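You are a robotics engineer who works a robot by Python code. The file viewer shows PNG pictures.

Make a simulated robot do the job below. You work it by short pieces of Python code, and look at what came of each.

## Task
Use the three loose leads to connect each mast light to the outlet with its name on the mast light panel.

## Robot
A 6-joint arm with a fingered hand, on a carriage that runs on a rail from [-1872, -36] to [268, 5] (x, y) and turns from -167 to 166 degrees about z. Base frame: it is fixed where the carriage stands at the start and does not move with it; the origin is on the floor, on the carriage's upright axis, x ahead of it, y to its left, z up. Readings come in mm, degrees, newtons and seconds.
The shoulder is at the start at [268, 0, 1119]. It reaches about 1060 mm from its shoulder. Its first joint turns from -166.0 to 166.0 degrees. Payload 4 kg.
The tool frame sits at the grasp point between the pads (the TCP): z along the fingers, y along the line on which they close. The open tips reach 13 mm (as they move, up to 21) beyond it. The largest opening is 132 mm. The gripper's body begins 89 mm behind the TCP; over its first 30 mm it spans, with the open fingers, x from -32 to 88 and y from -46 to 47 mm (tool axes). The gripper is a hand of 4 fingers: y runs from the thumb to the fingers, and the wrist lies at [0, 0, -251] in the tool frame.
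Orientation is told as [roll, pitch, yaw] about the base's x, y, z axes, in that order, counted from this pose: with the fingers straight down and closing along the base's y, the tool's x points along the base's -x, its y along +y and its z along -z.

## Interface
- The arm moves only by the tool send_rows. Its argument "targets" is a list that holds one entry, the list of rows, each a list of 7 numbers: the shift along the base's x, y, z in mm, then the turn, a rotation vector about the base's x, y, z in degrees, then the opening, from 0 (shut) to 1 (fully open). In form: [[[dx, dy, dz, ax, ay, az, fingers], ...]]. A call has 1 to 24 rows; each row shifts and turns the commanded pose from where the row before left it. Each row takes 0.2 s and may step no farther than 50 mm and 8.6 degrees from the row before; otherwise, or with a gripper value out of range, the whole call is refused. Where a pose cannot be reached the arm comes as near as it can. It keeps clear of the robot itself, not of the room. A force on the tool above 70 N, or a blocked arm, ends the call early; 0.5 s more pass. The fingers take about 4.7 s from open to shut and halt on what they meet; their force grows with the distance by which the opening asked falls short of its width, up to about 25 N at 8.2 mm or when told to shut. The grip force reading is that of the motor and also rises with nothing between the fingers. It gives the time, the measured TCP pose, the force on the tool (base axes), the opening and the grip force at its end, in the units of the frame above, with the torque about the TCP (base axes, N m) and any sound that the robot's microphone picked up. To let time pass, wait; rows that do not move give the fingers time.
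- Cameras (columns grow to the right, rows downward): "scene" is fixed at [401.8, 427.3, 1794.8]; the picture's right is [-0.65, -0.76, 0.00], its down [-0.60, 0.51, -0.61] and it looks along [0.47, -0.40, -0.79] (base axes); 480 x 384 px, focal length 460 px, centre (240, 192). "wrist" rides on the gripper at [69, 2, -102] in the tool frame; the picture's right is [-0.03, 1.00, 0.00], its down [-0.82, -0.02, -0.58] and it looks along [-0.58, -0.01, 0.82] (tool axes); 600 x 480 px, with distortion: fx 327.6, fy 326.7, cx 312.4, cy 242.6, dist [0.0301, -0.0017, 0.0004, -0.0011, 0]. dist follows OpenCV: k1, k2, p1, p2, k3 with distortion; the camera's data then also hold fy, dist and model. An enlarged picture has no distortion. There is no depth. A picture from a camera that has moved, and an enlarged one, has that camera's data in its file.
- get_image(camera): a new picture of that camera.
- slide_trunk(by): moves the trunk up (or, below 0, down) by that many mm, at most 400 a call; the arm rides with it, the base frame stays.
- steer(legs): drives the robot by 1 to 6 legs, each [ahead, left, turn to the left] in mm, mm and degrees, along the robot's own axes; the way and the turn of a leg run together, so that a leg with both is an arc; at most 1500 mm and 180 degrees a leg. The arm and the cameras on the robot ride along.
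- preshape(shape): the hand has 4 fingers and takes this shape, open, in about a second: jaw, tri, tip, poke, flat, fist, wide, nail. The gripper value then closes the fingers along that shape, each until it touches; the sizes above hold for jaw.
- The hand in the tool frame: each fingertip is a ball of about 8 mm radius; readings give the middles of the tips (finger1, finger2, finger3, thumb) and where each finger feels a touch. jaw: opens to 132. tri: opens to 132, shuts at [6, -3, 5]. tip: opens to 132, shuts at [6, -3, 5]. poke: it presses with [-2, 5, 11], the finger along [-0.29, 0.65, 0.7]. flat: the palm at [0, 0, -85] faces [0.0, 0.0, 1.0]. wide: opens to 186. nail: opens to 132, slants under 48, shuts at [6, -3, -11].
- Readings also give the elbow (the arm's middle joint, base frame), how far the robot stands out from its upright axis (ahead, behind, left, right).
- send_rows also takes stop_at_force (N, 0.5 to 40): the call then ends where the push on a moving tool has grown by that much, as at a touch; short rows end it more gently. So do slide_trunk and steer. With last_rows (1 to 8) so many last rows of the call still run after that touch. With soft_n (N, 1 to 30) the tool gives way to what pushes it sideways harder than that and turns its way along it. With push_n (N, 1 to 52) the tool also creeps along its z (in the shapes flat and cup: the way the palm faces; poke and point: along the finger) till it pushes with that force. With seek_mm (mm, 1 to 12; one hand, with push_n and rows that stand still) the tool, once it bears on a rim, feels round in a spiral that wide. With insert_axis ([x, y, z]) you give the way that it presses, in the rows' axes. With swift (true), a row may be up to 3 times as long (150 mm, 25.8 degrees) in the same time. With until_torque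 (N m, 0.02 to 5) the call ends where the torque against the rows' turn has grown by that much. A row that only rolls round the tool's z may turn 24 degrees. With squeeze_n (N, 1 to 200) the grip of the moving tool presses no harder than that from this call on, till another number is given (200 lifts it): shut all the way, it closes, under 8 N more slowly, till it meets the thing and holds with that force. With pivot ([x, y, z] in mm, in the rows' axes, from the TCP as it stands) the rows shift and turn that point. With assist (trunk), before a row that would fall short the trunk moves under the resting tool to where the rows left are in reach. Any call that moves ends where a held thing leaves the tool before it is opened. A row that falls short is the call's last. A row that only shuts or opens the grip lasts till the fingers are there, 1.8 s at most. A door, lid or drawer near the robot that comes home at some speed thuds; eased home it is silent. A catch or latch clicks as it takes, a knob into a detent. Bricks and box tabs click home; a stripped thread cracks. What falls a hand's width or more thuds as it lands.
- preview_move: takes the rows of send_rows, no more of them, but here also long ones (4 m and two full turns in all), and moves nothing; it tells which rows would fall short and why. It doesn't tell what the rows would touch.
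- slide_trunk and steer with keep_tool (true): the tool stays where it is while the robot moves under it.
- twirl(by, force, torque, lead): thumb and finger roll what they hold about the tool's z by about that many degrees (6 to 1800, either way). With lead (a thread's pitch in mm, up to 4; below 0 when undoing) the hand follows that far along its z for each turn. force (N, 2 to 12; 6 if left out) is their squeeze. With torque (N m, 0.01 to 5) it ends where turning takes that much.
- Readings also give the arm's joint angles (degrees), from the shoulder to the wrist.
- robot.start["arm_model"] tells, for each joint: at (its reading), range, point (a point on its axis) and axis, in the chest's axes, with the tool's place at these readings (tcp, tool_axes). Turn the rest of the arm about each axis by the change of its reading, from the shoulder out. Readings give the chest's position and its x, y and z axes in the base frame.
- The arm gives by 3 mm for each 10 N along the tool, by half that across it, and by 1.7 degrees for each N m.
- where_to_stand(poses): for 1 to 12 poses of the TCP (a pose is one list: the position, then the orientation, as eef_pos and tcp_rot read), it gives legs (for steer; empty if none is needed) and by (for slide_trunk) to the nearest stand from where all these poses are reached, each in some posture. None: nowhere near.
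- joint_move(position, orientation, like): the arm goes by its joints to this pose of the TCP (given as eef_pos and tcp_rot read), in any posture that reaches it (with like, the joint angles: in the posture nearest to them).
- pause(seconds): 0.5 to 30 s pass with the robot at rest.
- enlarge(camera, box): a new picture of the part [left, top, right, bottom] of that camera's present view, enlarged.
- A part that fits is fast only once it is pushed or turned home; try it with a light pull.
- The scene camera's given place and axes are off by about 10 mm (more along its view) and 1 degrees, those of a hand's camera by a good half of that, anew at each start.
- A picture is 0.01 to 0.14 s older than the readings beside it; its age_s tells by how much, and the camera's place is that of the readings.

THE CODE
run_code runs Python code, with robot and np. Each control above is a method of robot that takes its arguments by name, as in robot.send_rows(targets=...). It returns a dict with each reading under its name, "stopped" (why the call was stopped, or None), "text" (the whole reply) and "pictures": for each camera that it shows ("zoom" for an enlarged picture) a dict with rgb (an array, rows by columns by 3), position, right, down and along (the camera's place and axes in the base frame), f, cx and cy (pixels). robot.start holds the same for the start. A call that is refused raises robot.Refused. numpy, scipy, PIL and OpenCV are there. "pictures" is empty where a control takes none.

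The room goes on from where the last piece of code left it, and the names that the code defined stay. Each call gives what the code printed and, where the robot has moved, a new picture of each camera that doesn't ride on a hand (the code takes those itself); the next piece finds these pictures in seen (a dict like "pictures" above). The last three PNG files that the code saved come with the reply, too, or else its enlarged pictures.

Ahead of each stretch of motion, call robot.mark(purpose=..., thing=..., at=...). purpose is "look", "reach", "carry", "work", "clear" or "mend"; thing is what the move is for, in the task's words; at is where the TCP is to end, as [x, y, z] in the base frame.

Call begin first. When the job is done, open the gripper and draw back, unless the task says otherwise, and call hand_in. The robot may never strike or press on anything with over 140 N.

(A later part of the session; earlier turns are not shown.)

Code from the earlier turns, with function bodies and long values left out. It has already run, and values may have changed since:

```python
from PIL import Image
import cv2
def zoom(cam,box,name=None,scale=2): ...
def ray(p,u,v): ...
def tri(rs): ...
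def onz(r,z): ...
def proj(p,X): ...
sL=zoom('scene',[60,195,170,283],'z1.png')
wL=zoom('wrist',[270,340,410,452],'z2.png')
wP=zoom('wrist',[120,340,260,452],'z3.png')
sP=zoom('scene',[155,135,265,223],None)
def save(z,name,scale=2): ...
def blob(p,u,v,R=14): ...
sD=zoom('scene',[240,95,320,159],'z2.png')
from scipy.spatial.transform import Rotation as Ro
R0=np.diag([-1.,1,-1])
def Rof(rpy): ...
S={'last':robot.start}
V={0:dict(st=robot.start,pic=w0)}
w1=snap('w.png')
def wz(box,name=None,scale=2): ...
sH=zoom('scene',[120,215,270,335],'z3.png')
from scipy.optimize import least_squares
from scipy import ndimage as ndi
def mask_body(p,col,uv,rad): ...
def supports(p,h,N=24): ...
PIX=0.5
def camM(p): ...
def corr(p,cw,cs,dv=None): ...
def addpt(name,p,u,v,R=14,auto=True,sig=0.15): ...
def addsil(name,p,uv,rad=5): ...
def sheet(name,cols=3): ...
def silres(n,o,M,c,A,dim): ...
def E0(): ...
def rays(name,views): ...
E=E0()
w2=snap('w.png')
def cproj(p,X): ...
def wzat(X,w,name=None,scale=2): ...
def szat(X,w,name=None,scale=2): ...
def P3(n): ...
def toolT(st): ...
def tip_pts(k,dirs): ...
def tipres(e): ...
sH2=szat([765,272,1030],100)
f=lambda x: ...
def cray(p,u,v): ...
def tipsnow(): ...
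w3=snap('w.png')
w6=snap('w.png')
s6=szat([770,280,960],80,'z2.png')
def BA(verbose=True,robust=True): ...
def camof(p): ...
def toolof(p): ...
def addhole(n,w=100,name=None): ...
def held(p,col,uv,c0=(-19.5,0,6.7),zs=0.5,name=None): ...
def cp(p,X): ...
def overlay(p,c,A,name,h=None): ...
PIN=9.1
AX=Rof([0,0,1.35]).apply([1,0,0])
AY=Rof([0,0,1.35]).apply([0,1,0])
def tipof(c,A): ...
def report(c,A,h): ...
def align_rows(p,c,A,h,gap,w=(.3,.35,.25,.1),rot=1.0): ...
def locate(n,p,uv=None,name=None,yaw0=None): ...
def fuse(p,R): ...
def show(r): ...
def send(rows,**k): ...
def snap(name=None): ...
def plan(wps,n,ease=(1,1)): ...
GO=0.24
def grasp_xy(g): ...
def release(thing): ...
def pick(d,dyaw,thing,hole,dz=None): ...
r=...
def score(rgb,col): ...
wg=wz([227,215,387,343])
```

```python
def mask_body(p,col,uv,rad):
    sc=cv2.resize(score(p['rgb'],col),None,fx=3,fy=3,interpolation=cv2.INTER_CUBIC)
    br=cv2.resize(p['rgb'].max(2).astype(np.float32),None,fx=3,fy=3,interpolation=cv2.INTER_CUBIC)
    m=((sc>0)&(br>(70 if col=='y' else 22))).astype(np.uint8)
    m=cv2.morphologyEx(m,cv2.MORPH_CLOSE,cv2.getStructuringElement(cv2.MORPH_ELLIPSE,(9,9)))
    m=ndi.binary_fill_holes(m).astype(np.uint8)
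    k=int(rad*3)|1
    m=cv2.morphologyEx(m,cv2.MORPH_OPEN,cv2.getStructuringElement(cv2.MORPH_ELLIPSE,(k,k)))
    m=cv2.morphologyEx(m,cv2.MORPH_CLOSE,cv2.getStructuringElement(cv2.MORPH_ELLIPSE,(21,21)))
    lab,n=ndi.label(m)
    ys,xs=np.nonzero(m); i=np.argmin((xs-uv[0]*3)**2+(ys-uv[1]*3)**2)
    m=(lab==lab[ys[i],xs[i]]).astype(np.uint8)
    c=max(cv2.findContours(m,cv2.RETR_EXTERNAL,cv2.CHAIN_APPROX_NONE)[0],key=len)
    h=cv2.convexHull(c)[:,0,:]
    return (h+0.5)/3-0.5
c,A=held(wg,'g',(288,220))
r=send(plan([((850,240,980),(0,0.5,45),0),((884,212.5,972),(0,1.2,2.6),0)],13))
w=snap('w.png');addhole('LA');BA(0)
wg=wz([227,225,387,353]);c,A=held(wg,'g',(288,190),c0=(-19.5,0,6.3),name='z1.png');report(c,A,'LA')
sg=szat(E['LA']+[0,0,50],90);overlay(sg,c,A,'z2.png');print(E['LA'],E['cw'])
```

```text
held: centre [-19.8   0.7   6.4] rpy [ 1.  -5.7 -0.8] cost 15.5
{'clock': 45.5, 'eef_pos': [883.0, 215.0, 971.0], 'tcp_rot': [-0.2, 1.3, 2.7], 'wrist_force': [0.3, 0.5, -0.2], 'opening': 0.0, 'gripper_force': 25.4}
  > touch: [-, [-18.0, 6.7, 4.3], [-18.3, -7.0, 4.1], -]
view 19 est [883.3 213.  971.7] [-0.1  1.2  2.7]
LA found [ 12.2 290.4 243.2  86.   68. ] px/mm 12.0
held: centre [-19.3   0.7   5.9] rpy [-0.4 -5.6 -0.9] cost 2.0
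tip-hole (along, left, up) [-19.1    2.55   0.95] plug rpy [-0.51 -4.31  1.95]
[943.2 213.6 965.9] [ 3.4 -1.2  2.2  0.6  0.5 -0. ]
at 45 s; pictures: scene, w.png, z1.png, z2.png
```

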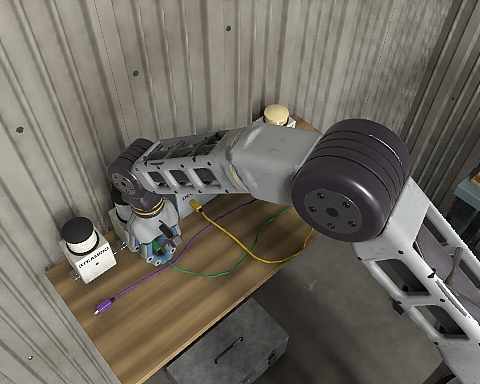

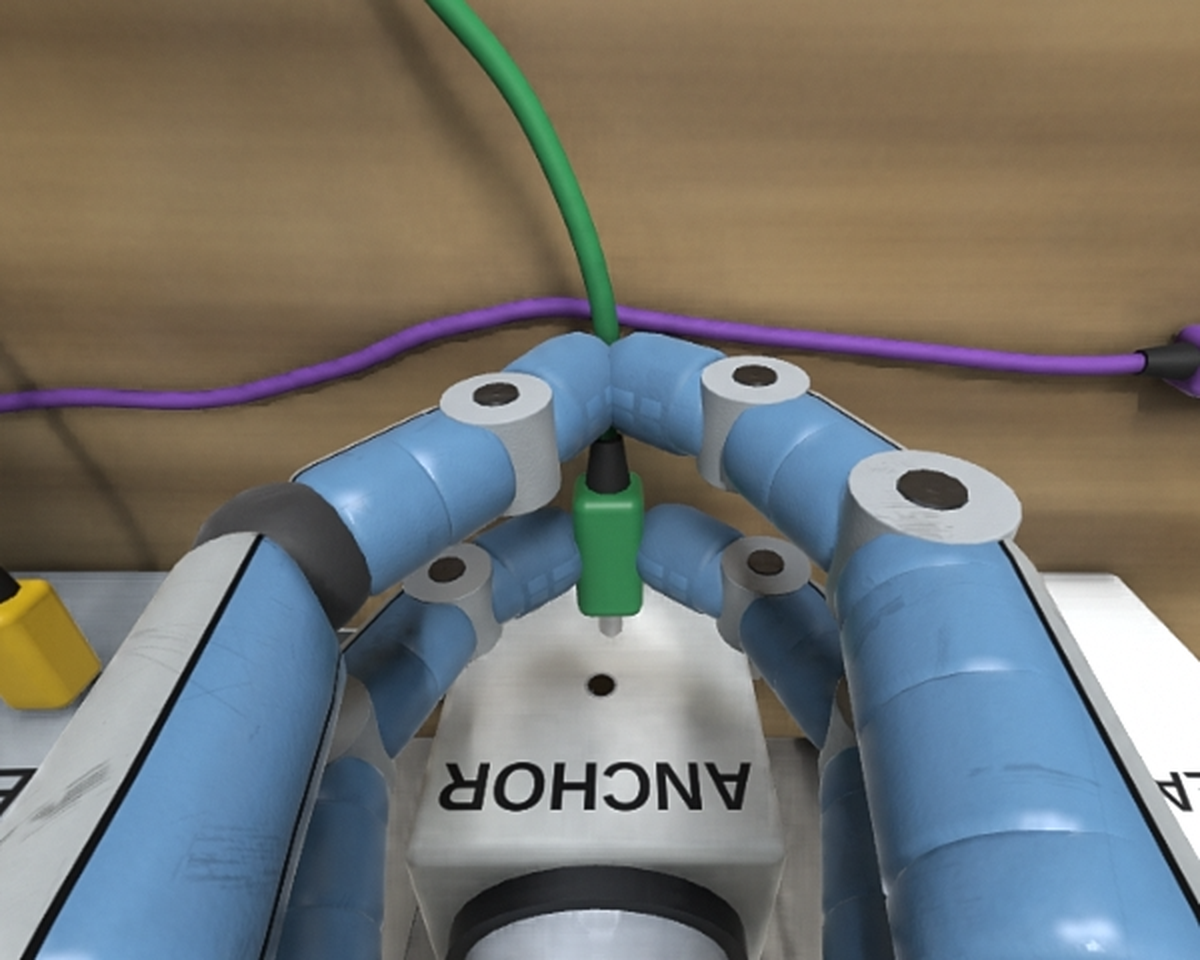

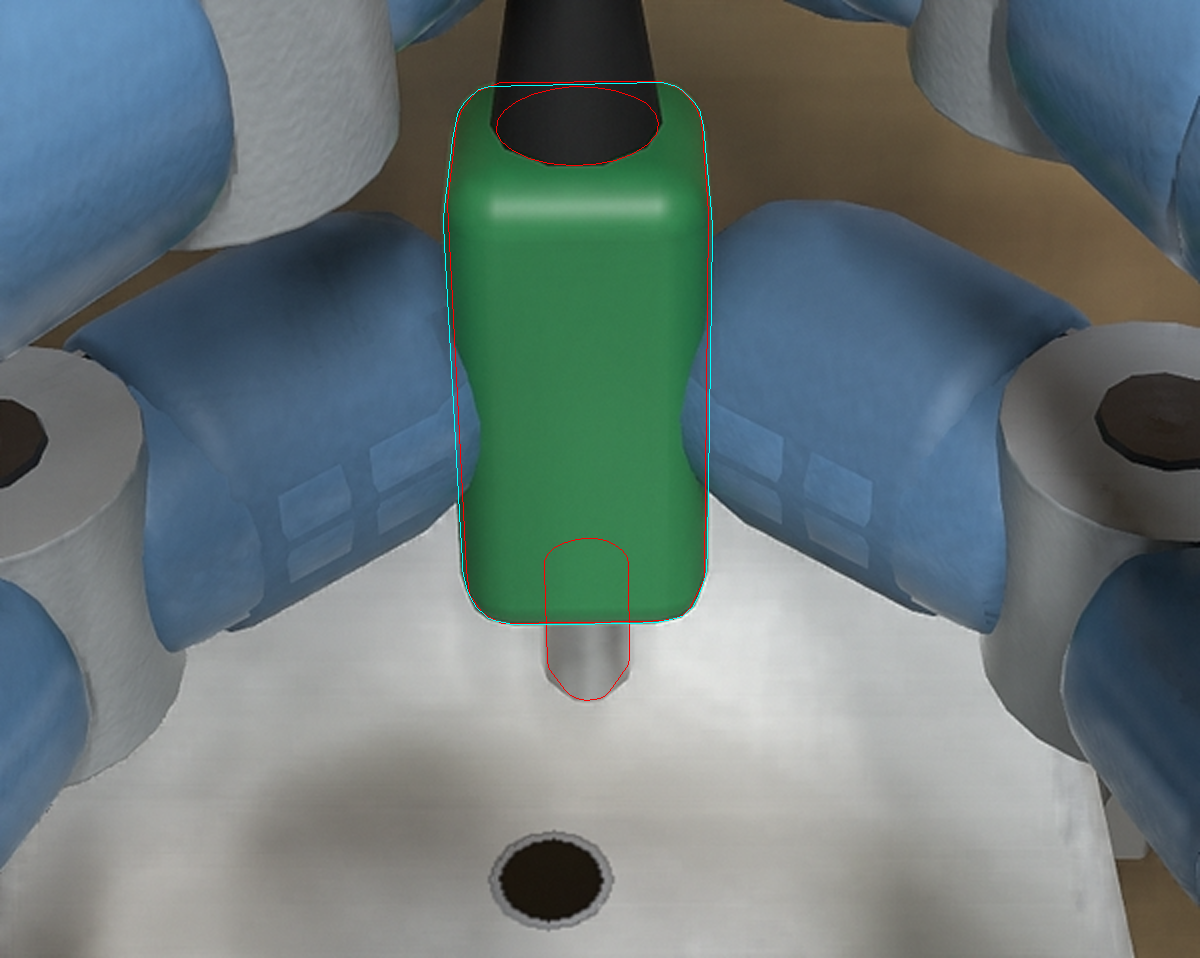

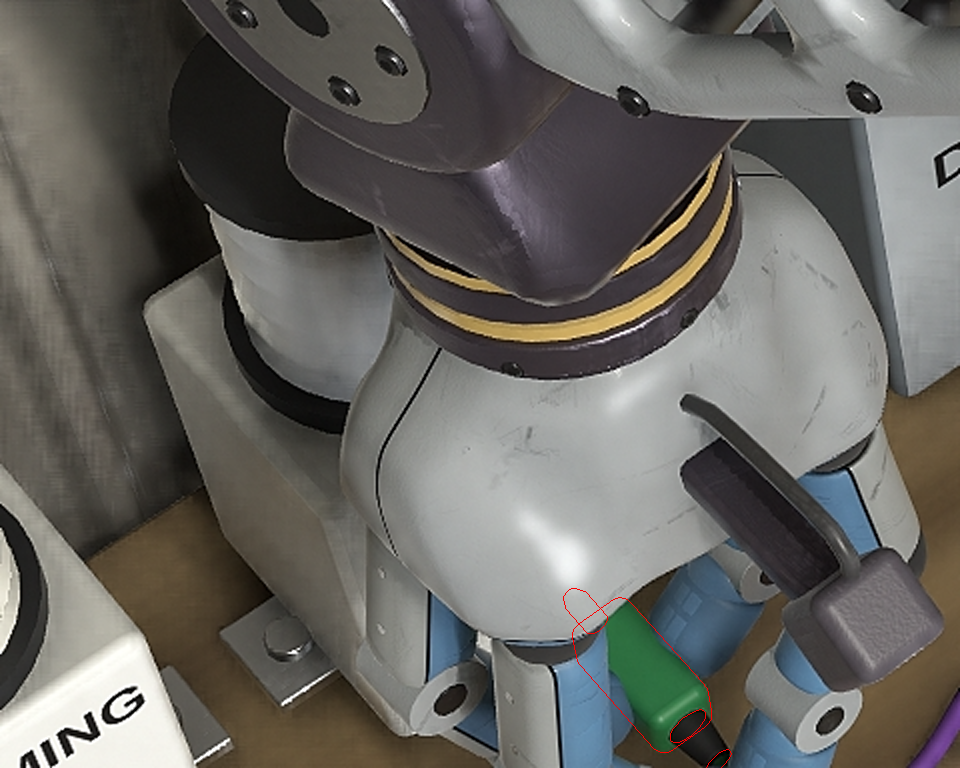

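```python
def circ(obs,x0):
    rs=[cray(p,u/2,v/2) for p,L in obs for u,v in L]
    s=least_squares(lambda x:[np.linalg.norm(onz(r_,x[2])[:2]-x[:2])-x[3] for r_ in rs],x0);print(s.x,s.fun);return s.x
lo=circ([(wL,[(275,866),(122,915),(425,910)]),(sL,[(480,66),(575,92),(680,50),(712,5)]),(sg,[(207,205),(300,240),(370,236)])],[980,215,1060,32])
for zt in (3,5,7):
    print(zt,cproj(wL,[lo[0]-lo[3],lo[1],lo[2]+zt])*2, min(cproj(sg,[lo[0]+lo[3]*np.cos(a),lo[1]+lo[3]*np.sin(a),lo[2]+zt])[0]*2 for a in np.linspace(0,6.28,60)))
# the hand's small box, from several scene pictures
obs=[(sH2,toolof(w2),[(108,255),(153,310),(180,393)]),(s6,toolof(w6),[(104,80),(152,146),(185,246)]),(sH,toolof(w1),[None,(168,38),(188,122)])]
def f(x):
    o=[]
    for p,(t,R),L in obs:
        for q,uv in zip(([x[0],-x[1],x[2]],[x[0],x[4],x[2]],[x[0],x[4],x[3]]),L):
            if uv: o+=list(cproj(p,t+R@q)*2-uv)
    return o
s=least_squares(f,[-54,7,-134,-104,7]);print(s.x,s.fun,np.sqrt(np.diag(np.linalg.inv(s.jac.T@s.jac)))*4)
```

```text
[ 976.8  214.9 1068.1   29.6] [ 0.2 -0.6  0.3 -0.  -0.5  0.1  0.6  0.2 -0.5  0. ]
3 [267.9 885.3] 174.86609140033102
5 [267.6 897.8] 172.65389363125905
7 [267.3 910.5] 170.43408084006137
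[ -52.8    5.4 -135.2 -104.7    7.4] [ 4.3 -3.1 -0.1 -1.6  3.4 -0.9 -2.   1.4 -2.   3.1 -1.3  2.   0.2 -0.6
  1.  -2.6] [0.2 0.8 1.2 1.3 0.6]
at 45 s; pictures: none, as the robot has not moved
```

```python
def align_rows(p,c,A,h,gap,w=(.3,.3,.25,.15),pitch=(-8,1.5)):
    t,R=toolof(p);rv=np.cross(A[:,0],AX)
    pn=S['R'].as_euler('xyz',degrees=True)[1]
    rv[1]=np.radians(np.clip(pn+np.degrees(rv[1]),*pitch)-pn);rv[0]=0
    dR=Ro.from_rotvec(rv)
    d=E[h]-gap*AX-dR.apply(tipof(c,A)-t)-t
    print('shift',d,'turn',np.degrees(rv))
    return [list(d*k)+list(np.degrees(rv)*k)+[0] for k in w]
robot.mark(purpose='carry',thing='left plug of the green lead',at=[897,212,971])
r=send(align_rows(wg,c,A,'LA',3,pitch=(-8,1.4)),stop_at_force=4)
def check(col,h,z0=6.4):
    w=snap();p=wz([227,225,387,353]);c,A=held(p,col,(288,190),c0=(-19.5,0,z0),name='z1.png');report(c,A,h)
    im=np.array(Image.open('z1.png'));q=cp(p,tipof(c,A)+3*AX)*2;print('hole wanted at',q)
    cv2.drawMarker(im,(int(q[0]),int(q[1])),(255,255,0),cv2.MARKER_CROSS,130,1);Image.fromarray(im).save('z1.png');return p,c,A
wg,c,A=check('g','LA',6.3)
```

```text
shift [16.1 -1.7 -0.8] turn [ 0.   0.2 -0.6]
{'clock': 46.6, 'eef_pos': [901.2, 212.4, 971.1], 'tcp_rot': [-0.1, 1.2, 1.8], 'wrist_force': [-0.4, 0.3, -0.8], 'opening': 0.0, 'gripper_force': 25.3}
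  > touch: [-, [-18.0, 6.9, 4.7], [-17.1, -7.0, 3.7], -]
view 20 est [899.8 211.2 970.9] [-0.1  1.4  2. ]
held: centre [-19.4   0.7   5.9] rpy [-0.4 -5.4 -0.8] cost 2.1
tip-hole (along, left, up) [-0.32 -2.14  0.45] plug rpy [-0.63 -3.99  1.05]
hole wanted at [590.1 717.4]
at 47 s; pictures: scene, z1.png
```

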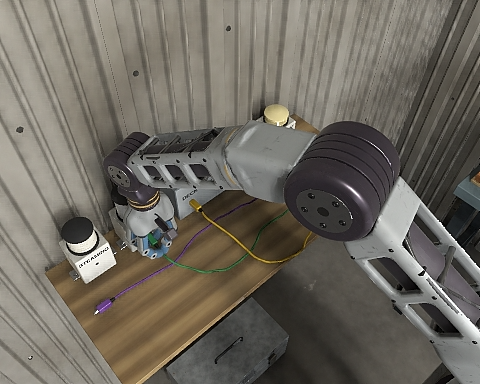

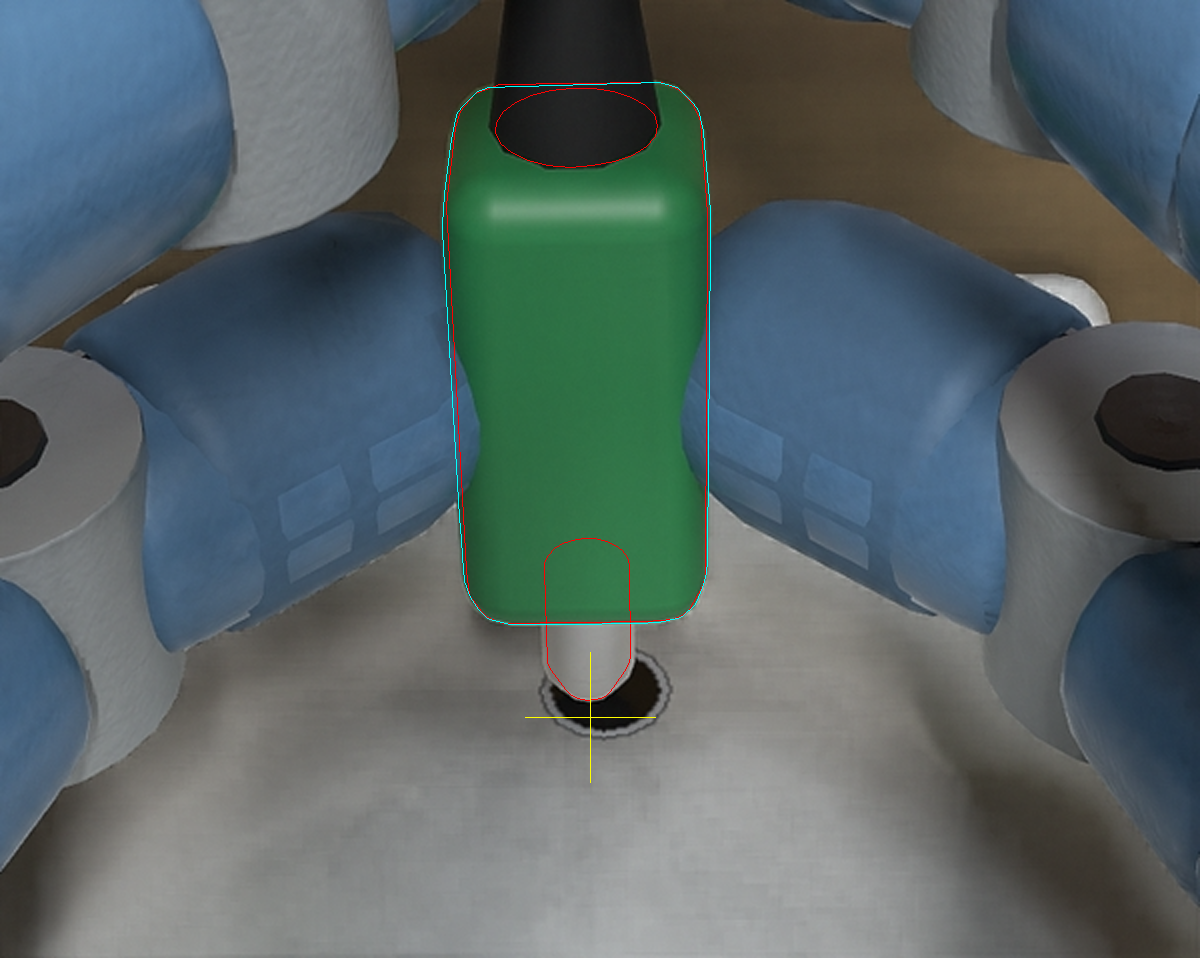

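```python
REF=dict(LS=wL,LA=wL,PD=wP,PA=wP,PS=sP,LD=sD)
ga,gz=np.meshgrid(np.arange(-36,36.01,.2),np.arange(12,36.01,.2))
def projN(p,o,M,X):
    w=(X-o)@M;return p['cx']+p['f']*w[...,0]/w[...,2]-PIX,p['cy']+p['f']*w[...,1]/w[...,2]-PIX
def rect(p,o,M,h,img):
    X=E[h]+ga[...,None]*AY+gz[...,None]*np.array([0,0,1.]);u,v=projN(p,o,M,X)
    return ndi.map_coordinates(img,[v,u],order=1,cval=np.nan)
def ink(p,h):
    g=p['rgb'].astype(np.float32).mean(2);k=int(p['f']*5/np.linalg.norm(E[h]-p['position']))|1
    bg=cv2.morphologyEx(cv2.medianBlur(g,3),cv2.MORPH_CLOSE,np.ones((k,k)));return np.clip((1-g/(bg+1)-.15)/.55,0,1)
def facepose(h,name=None):
    p=wzat(E[h]+[0,0,20],230);ref=REF[h]
    T=np.nan_to_num(rect(ref,*camof(ref),h,ink(ref,h)))
    o,M=corr(p,E['cw'],E['cs']);t,R=toolof(dict(p,view='none'))
    rv=0.5*(Rof(S['last']['tcp_rot'])*Ro.from_matrix(R@R0).inv()).as_rotvec(degrees=True);M=Ro.from_rotvec(rv,degrees=True).as_matrix()@M
    I=ink(p,h);a=p['rgb'].astype(np.float32);blue=((a[...,2]-a[...,0])/(a.sum(2)+1)>.1).astype(np.float32)
    bl=rect(p,o,M,h,blue);m=~ndi.binary_dilation(ndi.binary_opening(~(bl<.5),iterations=4),iterations=14)
    x=np.zeros(3)
    for sg_ in (8,4,2):
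        Ts=ndi.gaussian_filter(T,sg_)
        s=least_squares(lambda x:(ndi.gaussian_filter(np.nan_to_num(rect(p,o+x-10,M,h,I)),sg_)-Ts)[m][::3],x+10,diff_step=3e-3);x=s.x-10
    E['v%d'%p['view']]=np.r_[x,rv];print('face fit',x,'rms',round(float(s.fun.std()),3),'used',m.mean().round(2))
    if name:
        C=np.nan_to_num(rect(p,o+x,M,h,I));Image.fromarray((np.dstack([T,C,m*.4])[::-1,::-1]*255).astype(np.uint8)).resize((1083,363)).save(name)
facepose('LA','z2.png')
c,A=held(wg,'g',(288,190),c0=(-19.5,0,6.3));report(c,A,'LA');print(cp(wg,E['LA'])*2)
sg=szat(c,70);overlay(sg,c,A,'z3.png')
```

```text
face fit [-1.2  1.1 -0.1] rms 0.088 used 0.96
held: centre [-19.4   0.7   5.9] rpy [-0.4 -5.4 -0.8] cost 2.1
tip-hole (along, left, up) [-1.34 -0.98  0.49] plug rpy [-0.59 -4.08  1.04]
[605.6 692. ]
at 47 s; pictures: z2.png, z3.png
```

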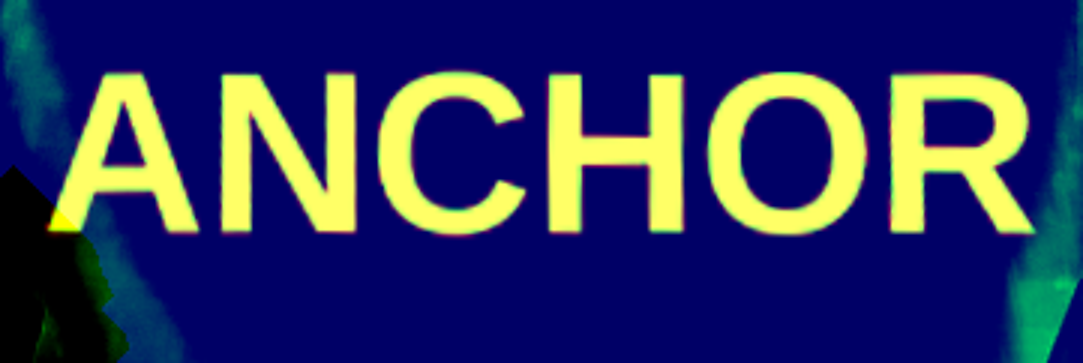

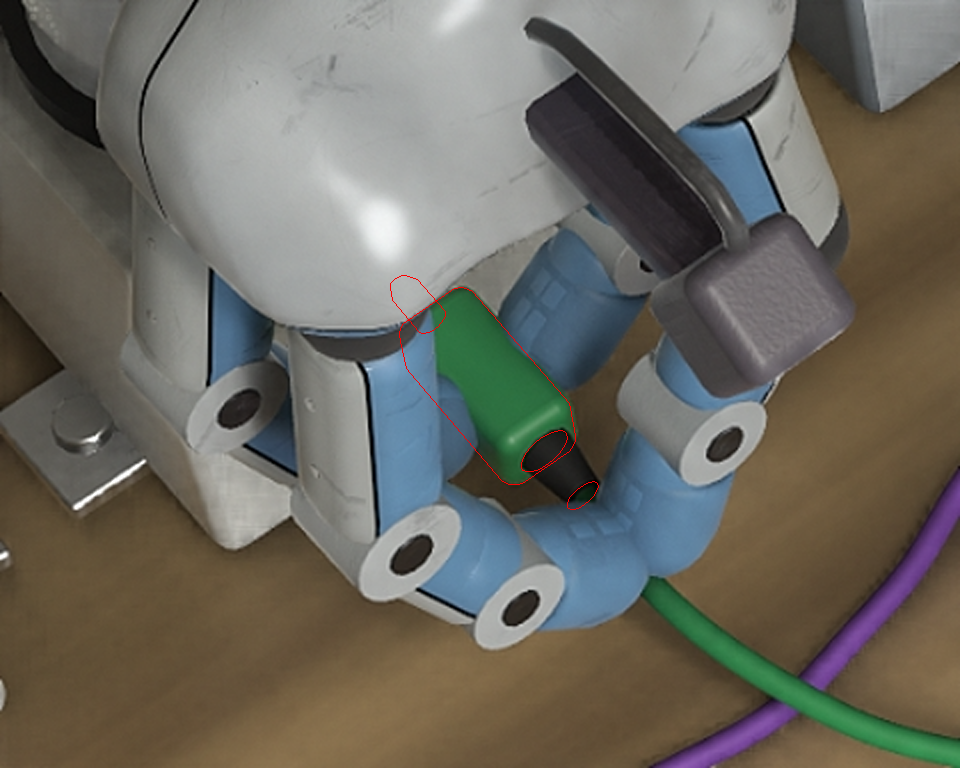

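```python
def push(c,A,h,thing,extra=6.5,rise=None):
    d=tipof(c,A)-E[h];gap=-d@AX
    pit=Ro.from_matrix(A).as_euler('xyz')[1]
    if rise is None: rise=-0.8*24*np.sin(pit)
    robot.mark(purpose='work',thing=thing,at=[float(x) for x in S['p']+AX*(gap+PIN)])
    Z=np.array([0,0,1.]);fix=-(d@AY)*AY-d[2]*Z
    a=max(gap-0.8,0.3);rest=gap+PIN+extra-a
    wts=np.array([1.3,1.8,2,2,2,2,1.8,1.5,1.1,.7]);wts*=rest/wts.sum();rz=np.array([0,0,.2,.3,.25,.15,.1,0,0,0])*rise
    rows=[list(AX*a+fix)+[0,0,0,0]]+[list(AX*s+Z*z)+[0,0,0,0] for s,z in zip(wts,rz)]+[[0]*7]*2
    return send(rows,stop_at_force=22)
def seated(col,h,z0=6.4):
    w=snap();facepose(h);p=wz([227,225,387,353]);c,A=held(p,col,(288,190),c0=(-19.5,0,z0),name='z1.png');report(c,A,h);return p,c,A
r=push(c+[0,0,-.15],A,'LA','green plug into the ANCHOR light')
wg,c,A=seated('g','LA',6.3)
```

```text
{'clock': 49.4, 'eef_pos': [911.4, 211.5, 970.9], 'tcp_rot': [-0.1, 1.8, 1.8], 'wrist_force': [-13.8, -1.6, 1.1], 'opening': 0.0, 'gripper_force': 24.7}
  > mean force: [-13.51, -1.16, 1.75]
  > touch: [-, [-18.4, 6.8, 4.9], [-17.2, -7.3, 4.3], -]
  > heard: snap
view 21 est [916.7 212.6 972. ] [-0.1  1.4  2. ]
face fit [-1.1 -0.1  0.7] rms 0.14 used 0.77
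held: centre [-18.7   0.5   5.9] rpy [ 0.3 -5.4 -0.3] cost 2.0
tip-hole (along, left, up) [8.53 0.15 0.84] plug rpy [ 0.16 -3.56  1.46]
at 49 s; pictures: scene, z1.png
```

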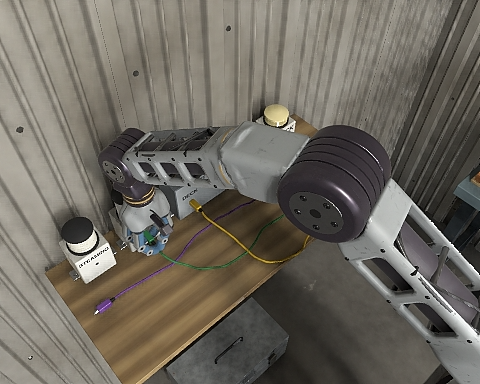

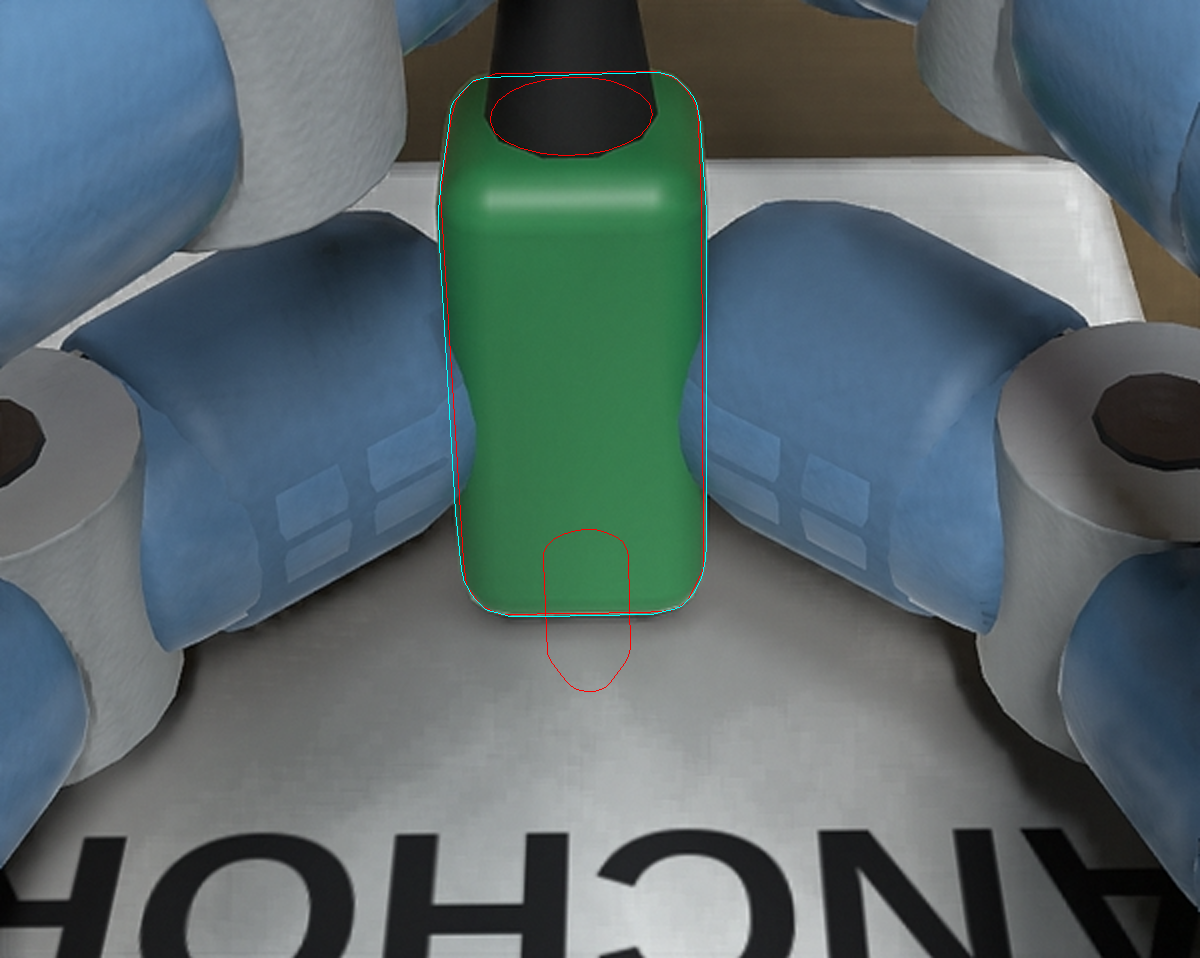

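```python
def pull(thing,dz=-0.5):
    F=np.array(S['last'].get('mean force',S['last']['wrist_force']));L=(-F[0]+2.8)*0.44
    robot.mark(purpose='work',thing='light pull on '+thing,at=[float(x) for x in S['p']-AX*L])
    v=-AX*L+np.array([0,0,dz])
    return send([list(v*s)+[0,0,0,0] for s in (.35,.3,.22,.13,0,0,0)])
r=pull('the green plug in the ANCHOR light',dz=-0.2)
wg,c,A=seated('g','LA',6.3)
g=locate('pL',szat(P3('pL'),80),name='z2.png')
```

```text
{'clock': 50.9, 'eef_pos': [911.1, 211.9, 971.4], 'tcp_rot': [-0.1, 1.3, 1.9], 'wrist_force': [5.0, 1.3, -0.2], 'opening': 0.0, 'gripper_force': 24.7}
  > mean force: [4.42, 1.23, -1.64]
  > touch: [-, [-19.0, 6.2, 4.2], [-18.2, -6.6, 3.5], -]
view 22 est [909.5 212.4 971.8] [-0.1  1.4  2. ]
face fit [-1.9  1.   0.7] rms 0.125 used 0.78
held: centre [-19.6   0.6   5.9] rpy [-0.1 -4.5 -0.1] cost 1.9
tip-hole (along, left, up) [8.72 0.12 0.6 ] plug rpy [-0.13 -3.25  1.79]
pL [871.7 361.6  92.1] cost 2.4
at 51 s; pictures: scene, z1.png, z2.png
```

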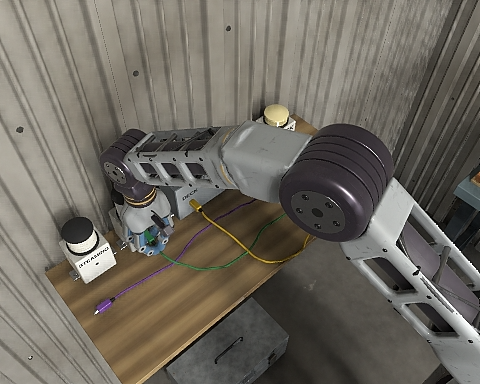

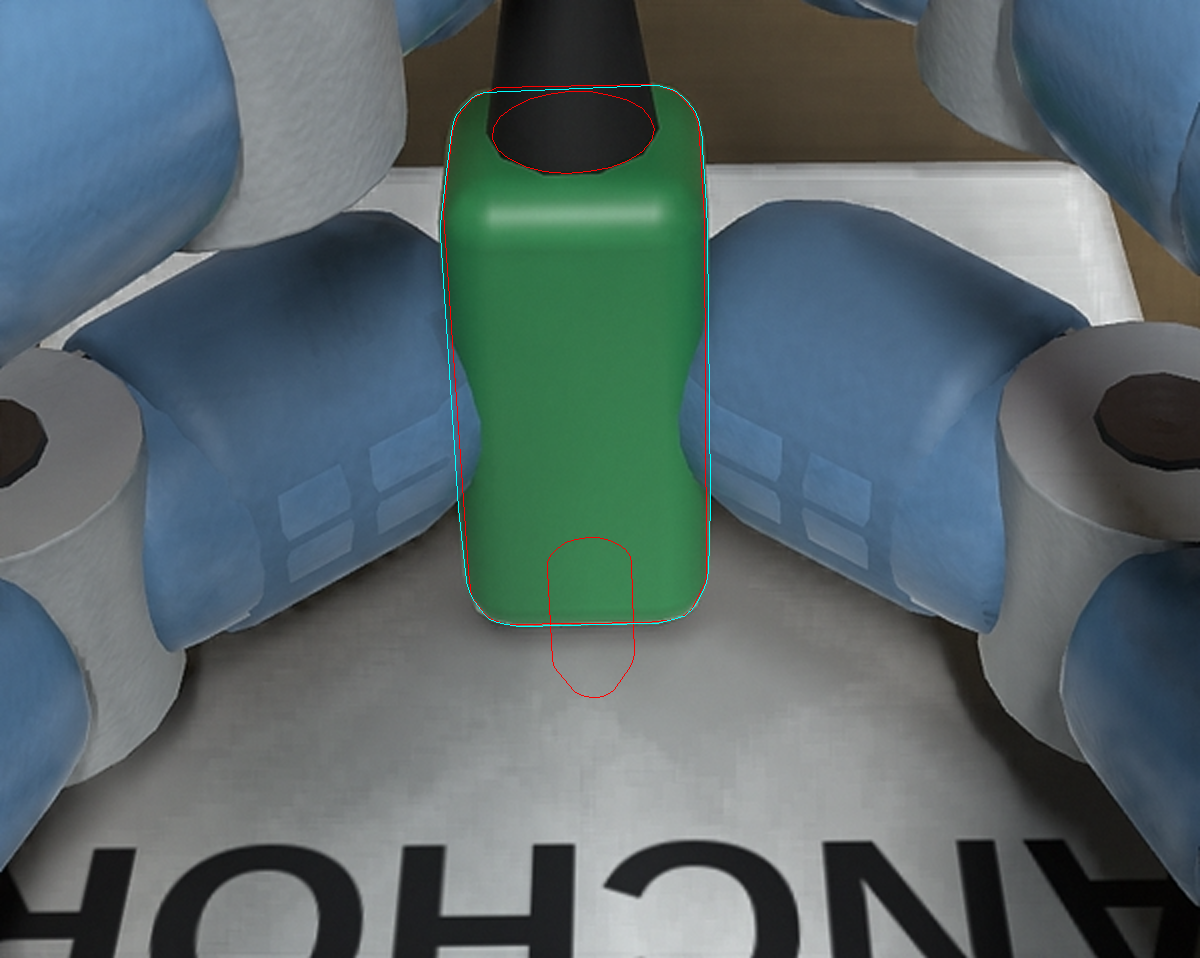

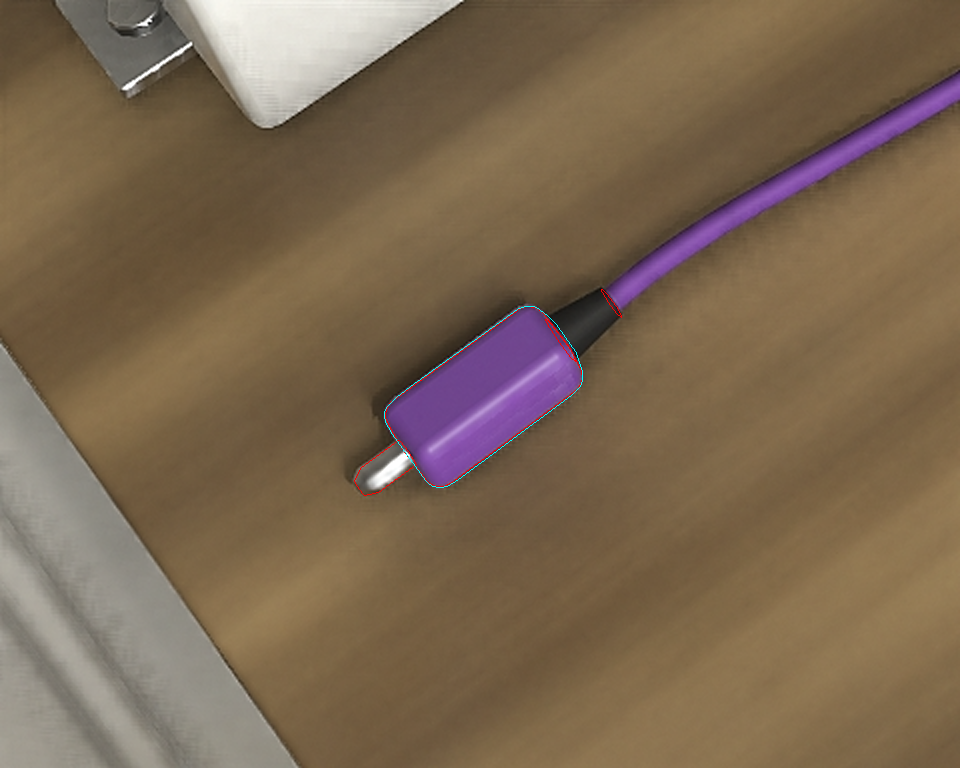

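```python
t,R=toolof(w3)
def onx(p,uv,x):
    o,d=cray(p,uv[0]/2,uv[1]/2);o=R.T@(o-t);d=R.T@d;return o+d*(x-o[0])/d[0]
for n,uv,x in (('f1 mid c',(1050,503),28.5),('f1 mid edge',(1152,520),28.5),('f1 dist',(860,377),27.5),('th dist',(365,401),28),('f3 mid c',(258,728),-7.5),('f3 dist',(391,573),-8.5),('th mid',(60,540),28.5),('th mid',(20,590),24),('th mid',(20,590),18),('th',(140,497),24)):
    print(n,onx(w3,uv,x))
sx=szat([910,212,1020],110,'z1.png')
```

```text
f1 mid c [ 28.5  47.7 -45.9]
f1 mid edge [ 28.5  55.7 -49. ]
f1 dist [ 27.5  38.5 -13.7]
th dist [ 28.  -30.7 -19. ]
f3 mid c [ -7.5 -45.3 -44.8]
f3 dist [ -8.5 -36.9 -13.4]
th mid [ 28.5 -50.6 -48.6]
th mid [ 24.  -55.2 -50.7]
th mid [ 18.  -63.2 -44.2]
th [ 24.  -53.  -35.1]
at 51 s; pictures: z1.png
```

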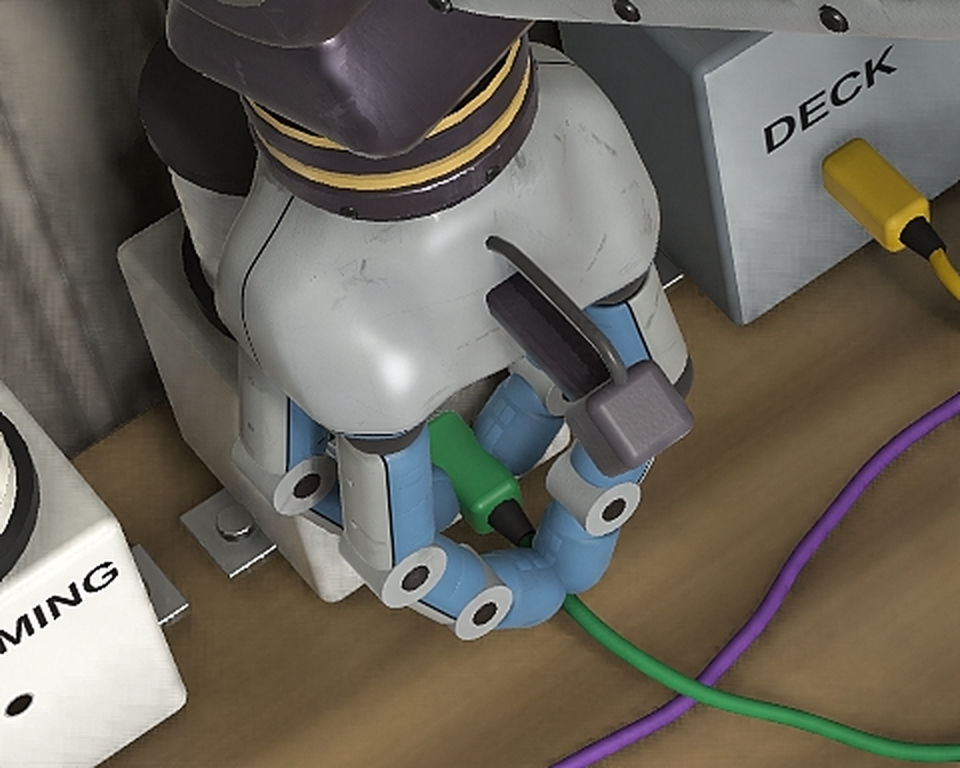

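```python
HP=np.array([[x,y,-47] for x in(-29,29) for y in(-61,58)]+[[-54,0,-105],[-32,-46,-90],[-32,47,-90],[88,-18,-100],[88,20,-100]],float)
def clearance(rows):
    p=S['p'].copy();R=S['R'];m=[]
    for row in rows:
        p=p+row[:3];R=Ro.from_rotvec(row[3:6],degrees=True)*R
        X=p+R.apply(HP@R0);m.append(((E['LA']-X[X[:,2]<1078])@AX).min() if (X[:,2]<1078).any() else 99)
    print('gap to the faces',np.round(m).astype(int).tolist());return min(m)
ZG=934.6
release('left plug of the green lead')
g=np.array([871.7,361.9,92.3]);xy=grasp_xy(g)
rows=plan([((862,258,1004),(0,0.5,36),GO),((866,328,985),(0,0,86),GO),((*xy,954),(0,0,g[2]),GO)],13)
assert clearance(rows)>4
robot.mark(purpose='reach',thing='left plug of the purple lead',at=[float(xy[0]),float(xy[1]),ZG])
r=send(rows)
w=snap('w.png');wg=wzat(P3('pL'),200);g=locate('pL',wg,name='z1.png');t,R=toolof(wg);print(grasp_xy(g)-t[:2],t,tipsnow())
```

```text
{'clock': 53.4, 'eef_pos': [894.9, 212.6, 1005.0], 'tcp_rot': [-0.1, 1.3, 1.8], 'wrist_force': [0.5, 0.4, 0.7], 'opening': 33.9, 'gripper_force': 0.1}
gap to the faces [18, 19, 22, 24, 24, 22, 17, 14, 12, 10, 10, 10, 11, 10, 8, 6]
{'clock': 57.0, 'eef_pos': [873.1, 341.9, 953.9], 'tcp_rot': [0.0, 0.0, 92.3], 'wrist_force': [-0.3, -0.4, 0.4], 'opening': 33.9, 'gripper_force': 0.1}
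view 23 est [872.4 342.2 953.9] [-0.  -0.  92.3]
pL [871.8 361.6  92.7] cost 3.8
[1.  0.3] [871.7 341.8 953.9] [[849. 323. 948.]
 [848. 359. 948.]
 [896. 361. 948.]
 [897. 324. 948.]]
at 57 s; pictures: scene, w.png, z1.png
```

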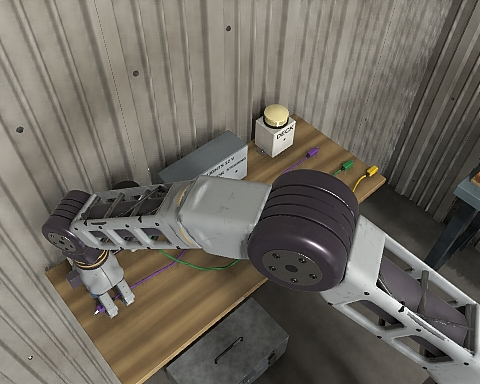

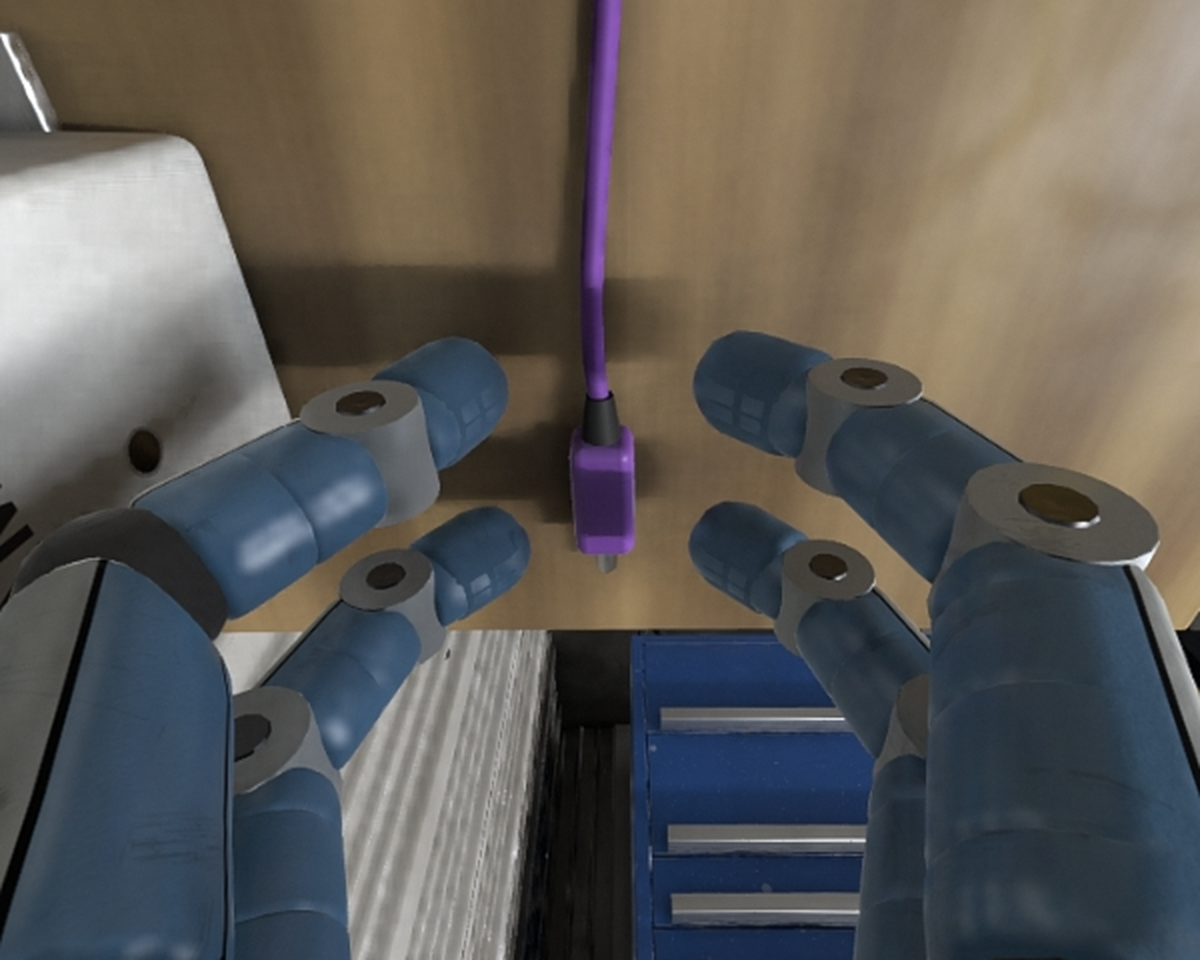

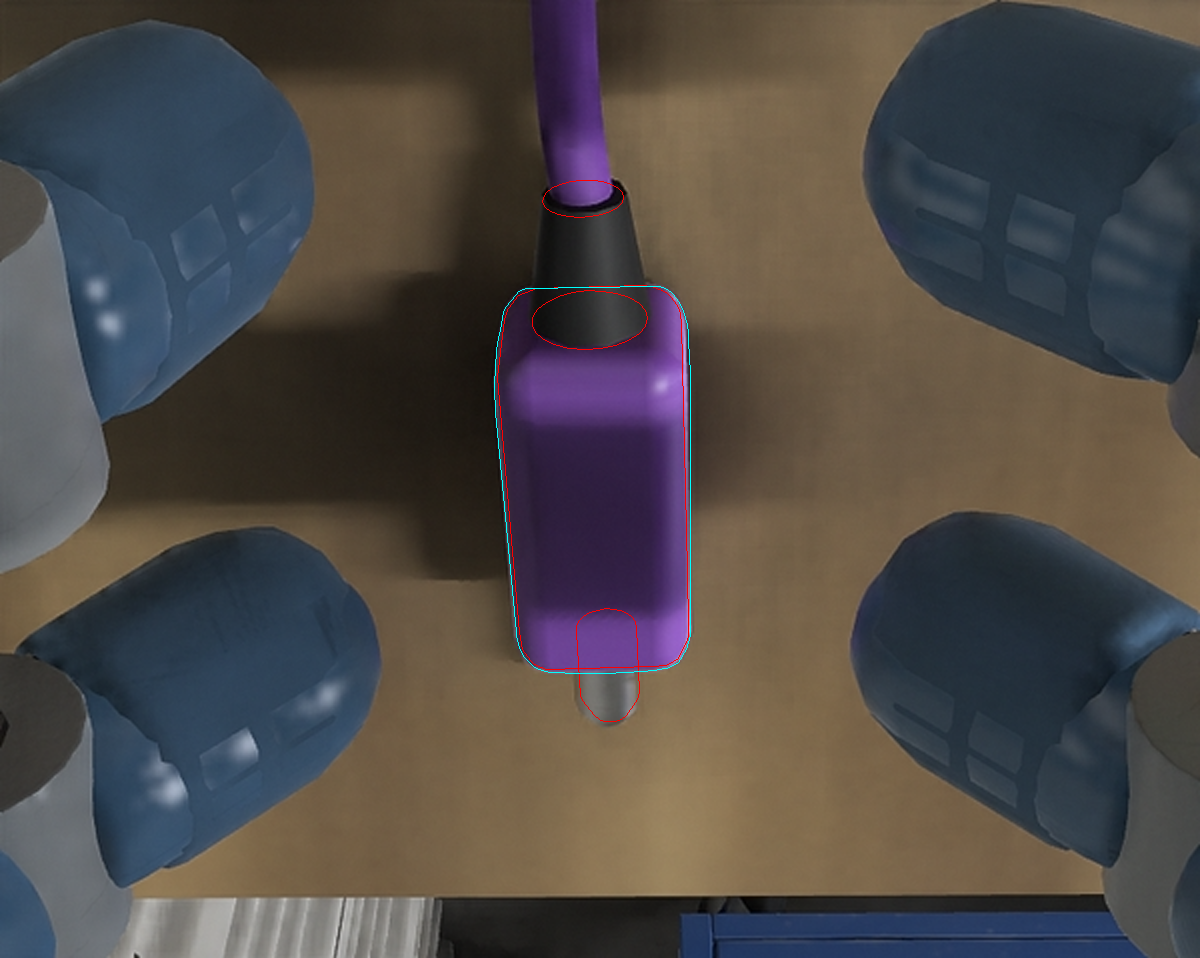

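```python
sR=zoom('scene',[285,125,385,205],'z2.png')
GR={n:locate(n,sR) for n in ('pR','gR','yR')}
addhole('LS');BA(0);print(E['LS'],E['v%d'%max(V)])
g=locate('pL',wg);t,R=toolof(wg);print(grasp_xy(g)-t[:2],t)
def pick(d,dyaw,dz=None):
    dz=ZG-S['p'][2] if dz is None else dz
    rows=[[d[0]*a,d[1]*a,dz*b,0,0,dyaw*a,GO] for a,b in ((.6,.25),(.4,.35),(0,.25),(0,.11),(0,.04))]
    r=send(rows+[[0,0,0,0,0,0,0.045]]*3);print(r['fingertips'])
    return r
r=pick((grasp_xy(g)-t[:2])*0.7,0.3,dz=ZG-(S['p'][2]+t[2])/2)
w=snap();wg=wz([227,215,387,343]);c,A=held(wg,'p',(288,220),name='z1.png',zs=0.2)
```

```text
pR [ 896.9 -265.1  -88.3] cost 6.9
gR [ 809.  -299.7  -91.6] cost 7.3
yR [ 751.3 -277.4  -79.2] cost 78.2
LS found [ 23.  277.4 234.6 103.  139. ] px/mm 18.7
[941.2 328.3 965.8] [-0.4  0.2 -0.2  0.   0.   0. ]
pL [871.4 361.8  92.6] cost 3.0
[1.1 0.3] [871.2 342.1 953.7]
{'clock': 60.2, 'eef_pos': [871.9, 341.5, 934.5], 'tcp_rot': [-0.1, 0.0, 92.7], 'wrist_force': [-0.3, -0.4, -0.2], 'opening': 10.4, 'gripper_force': 14.8}
  > mean force: [0.1, -0.12, 0.08]
  > touch: [-, [-18.2, 6.9, 3.0], [-18.5, -7.1, 4.3], -]
[[17.7, 5.3, 2.0], [-18.8, 11.7, 3.7], [-18.4, -11.9, 3.8], [18.6, -7.8, 3.0]]
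view 24 est [872.7 342.1 934.6] [-0.  -0.  92.7]
held: centre [-20.4   0.8   6.6] rpy [ 2.6 -2.1  0.8] cost 4.8
at 60 s; pictures: scene, z2.png, z1.png
```

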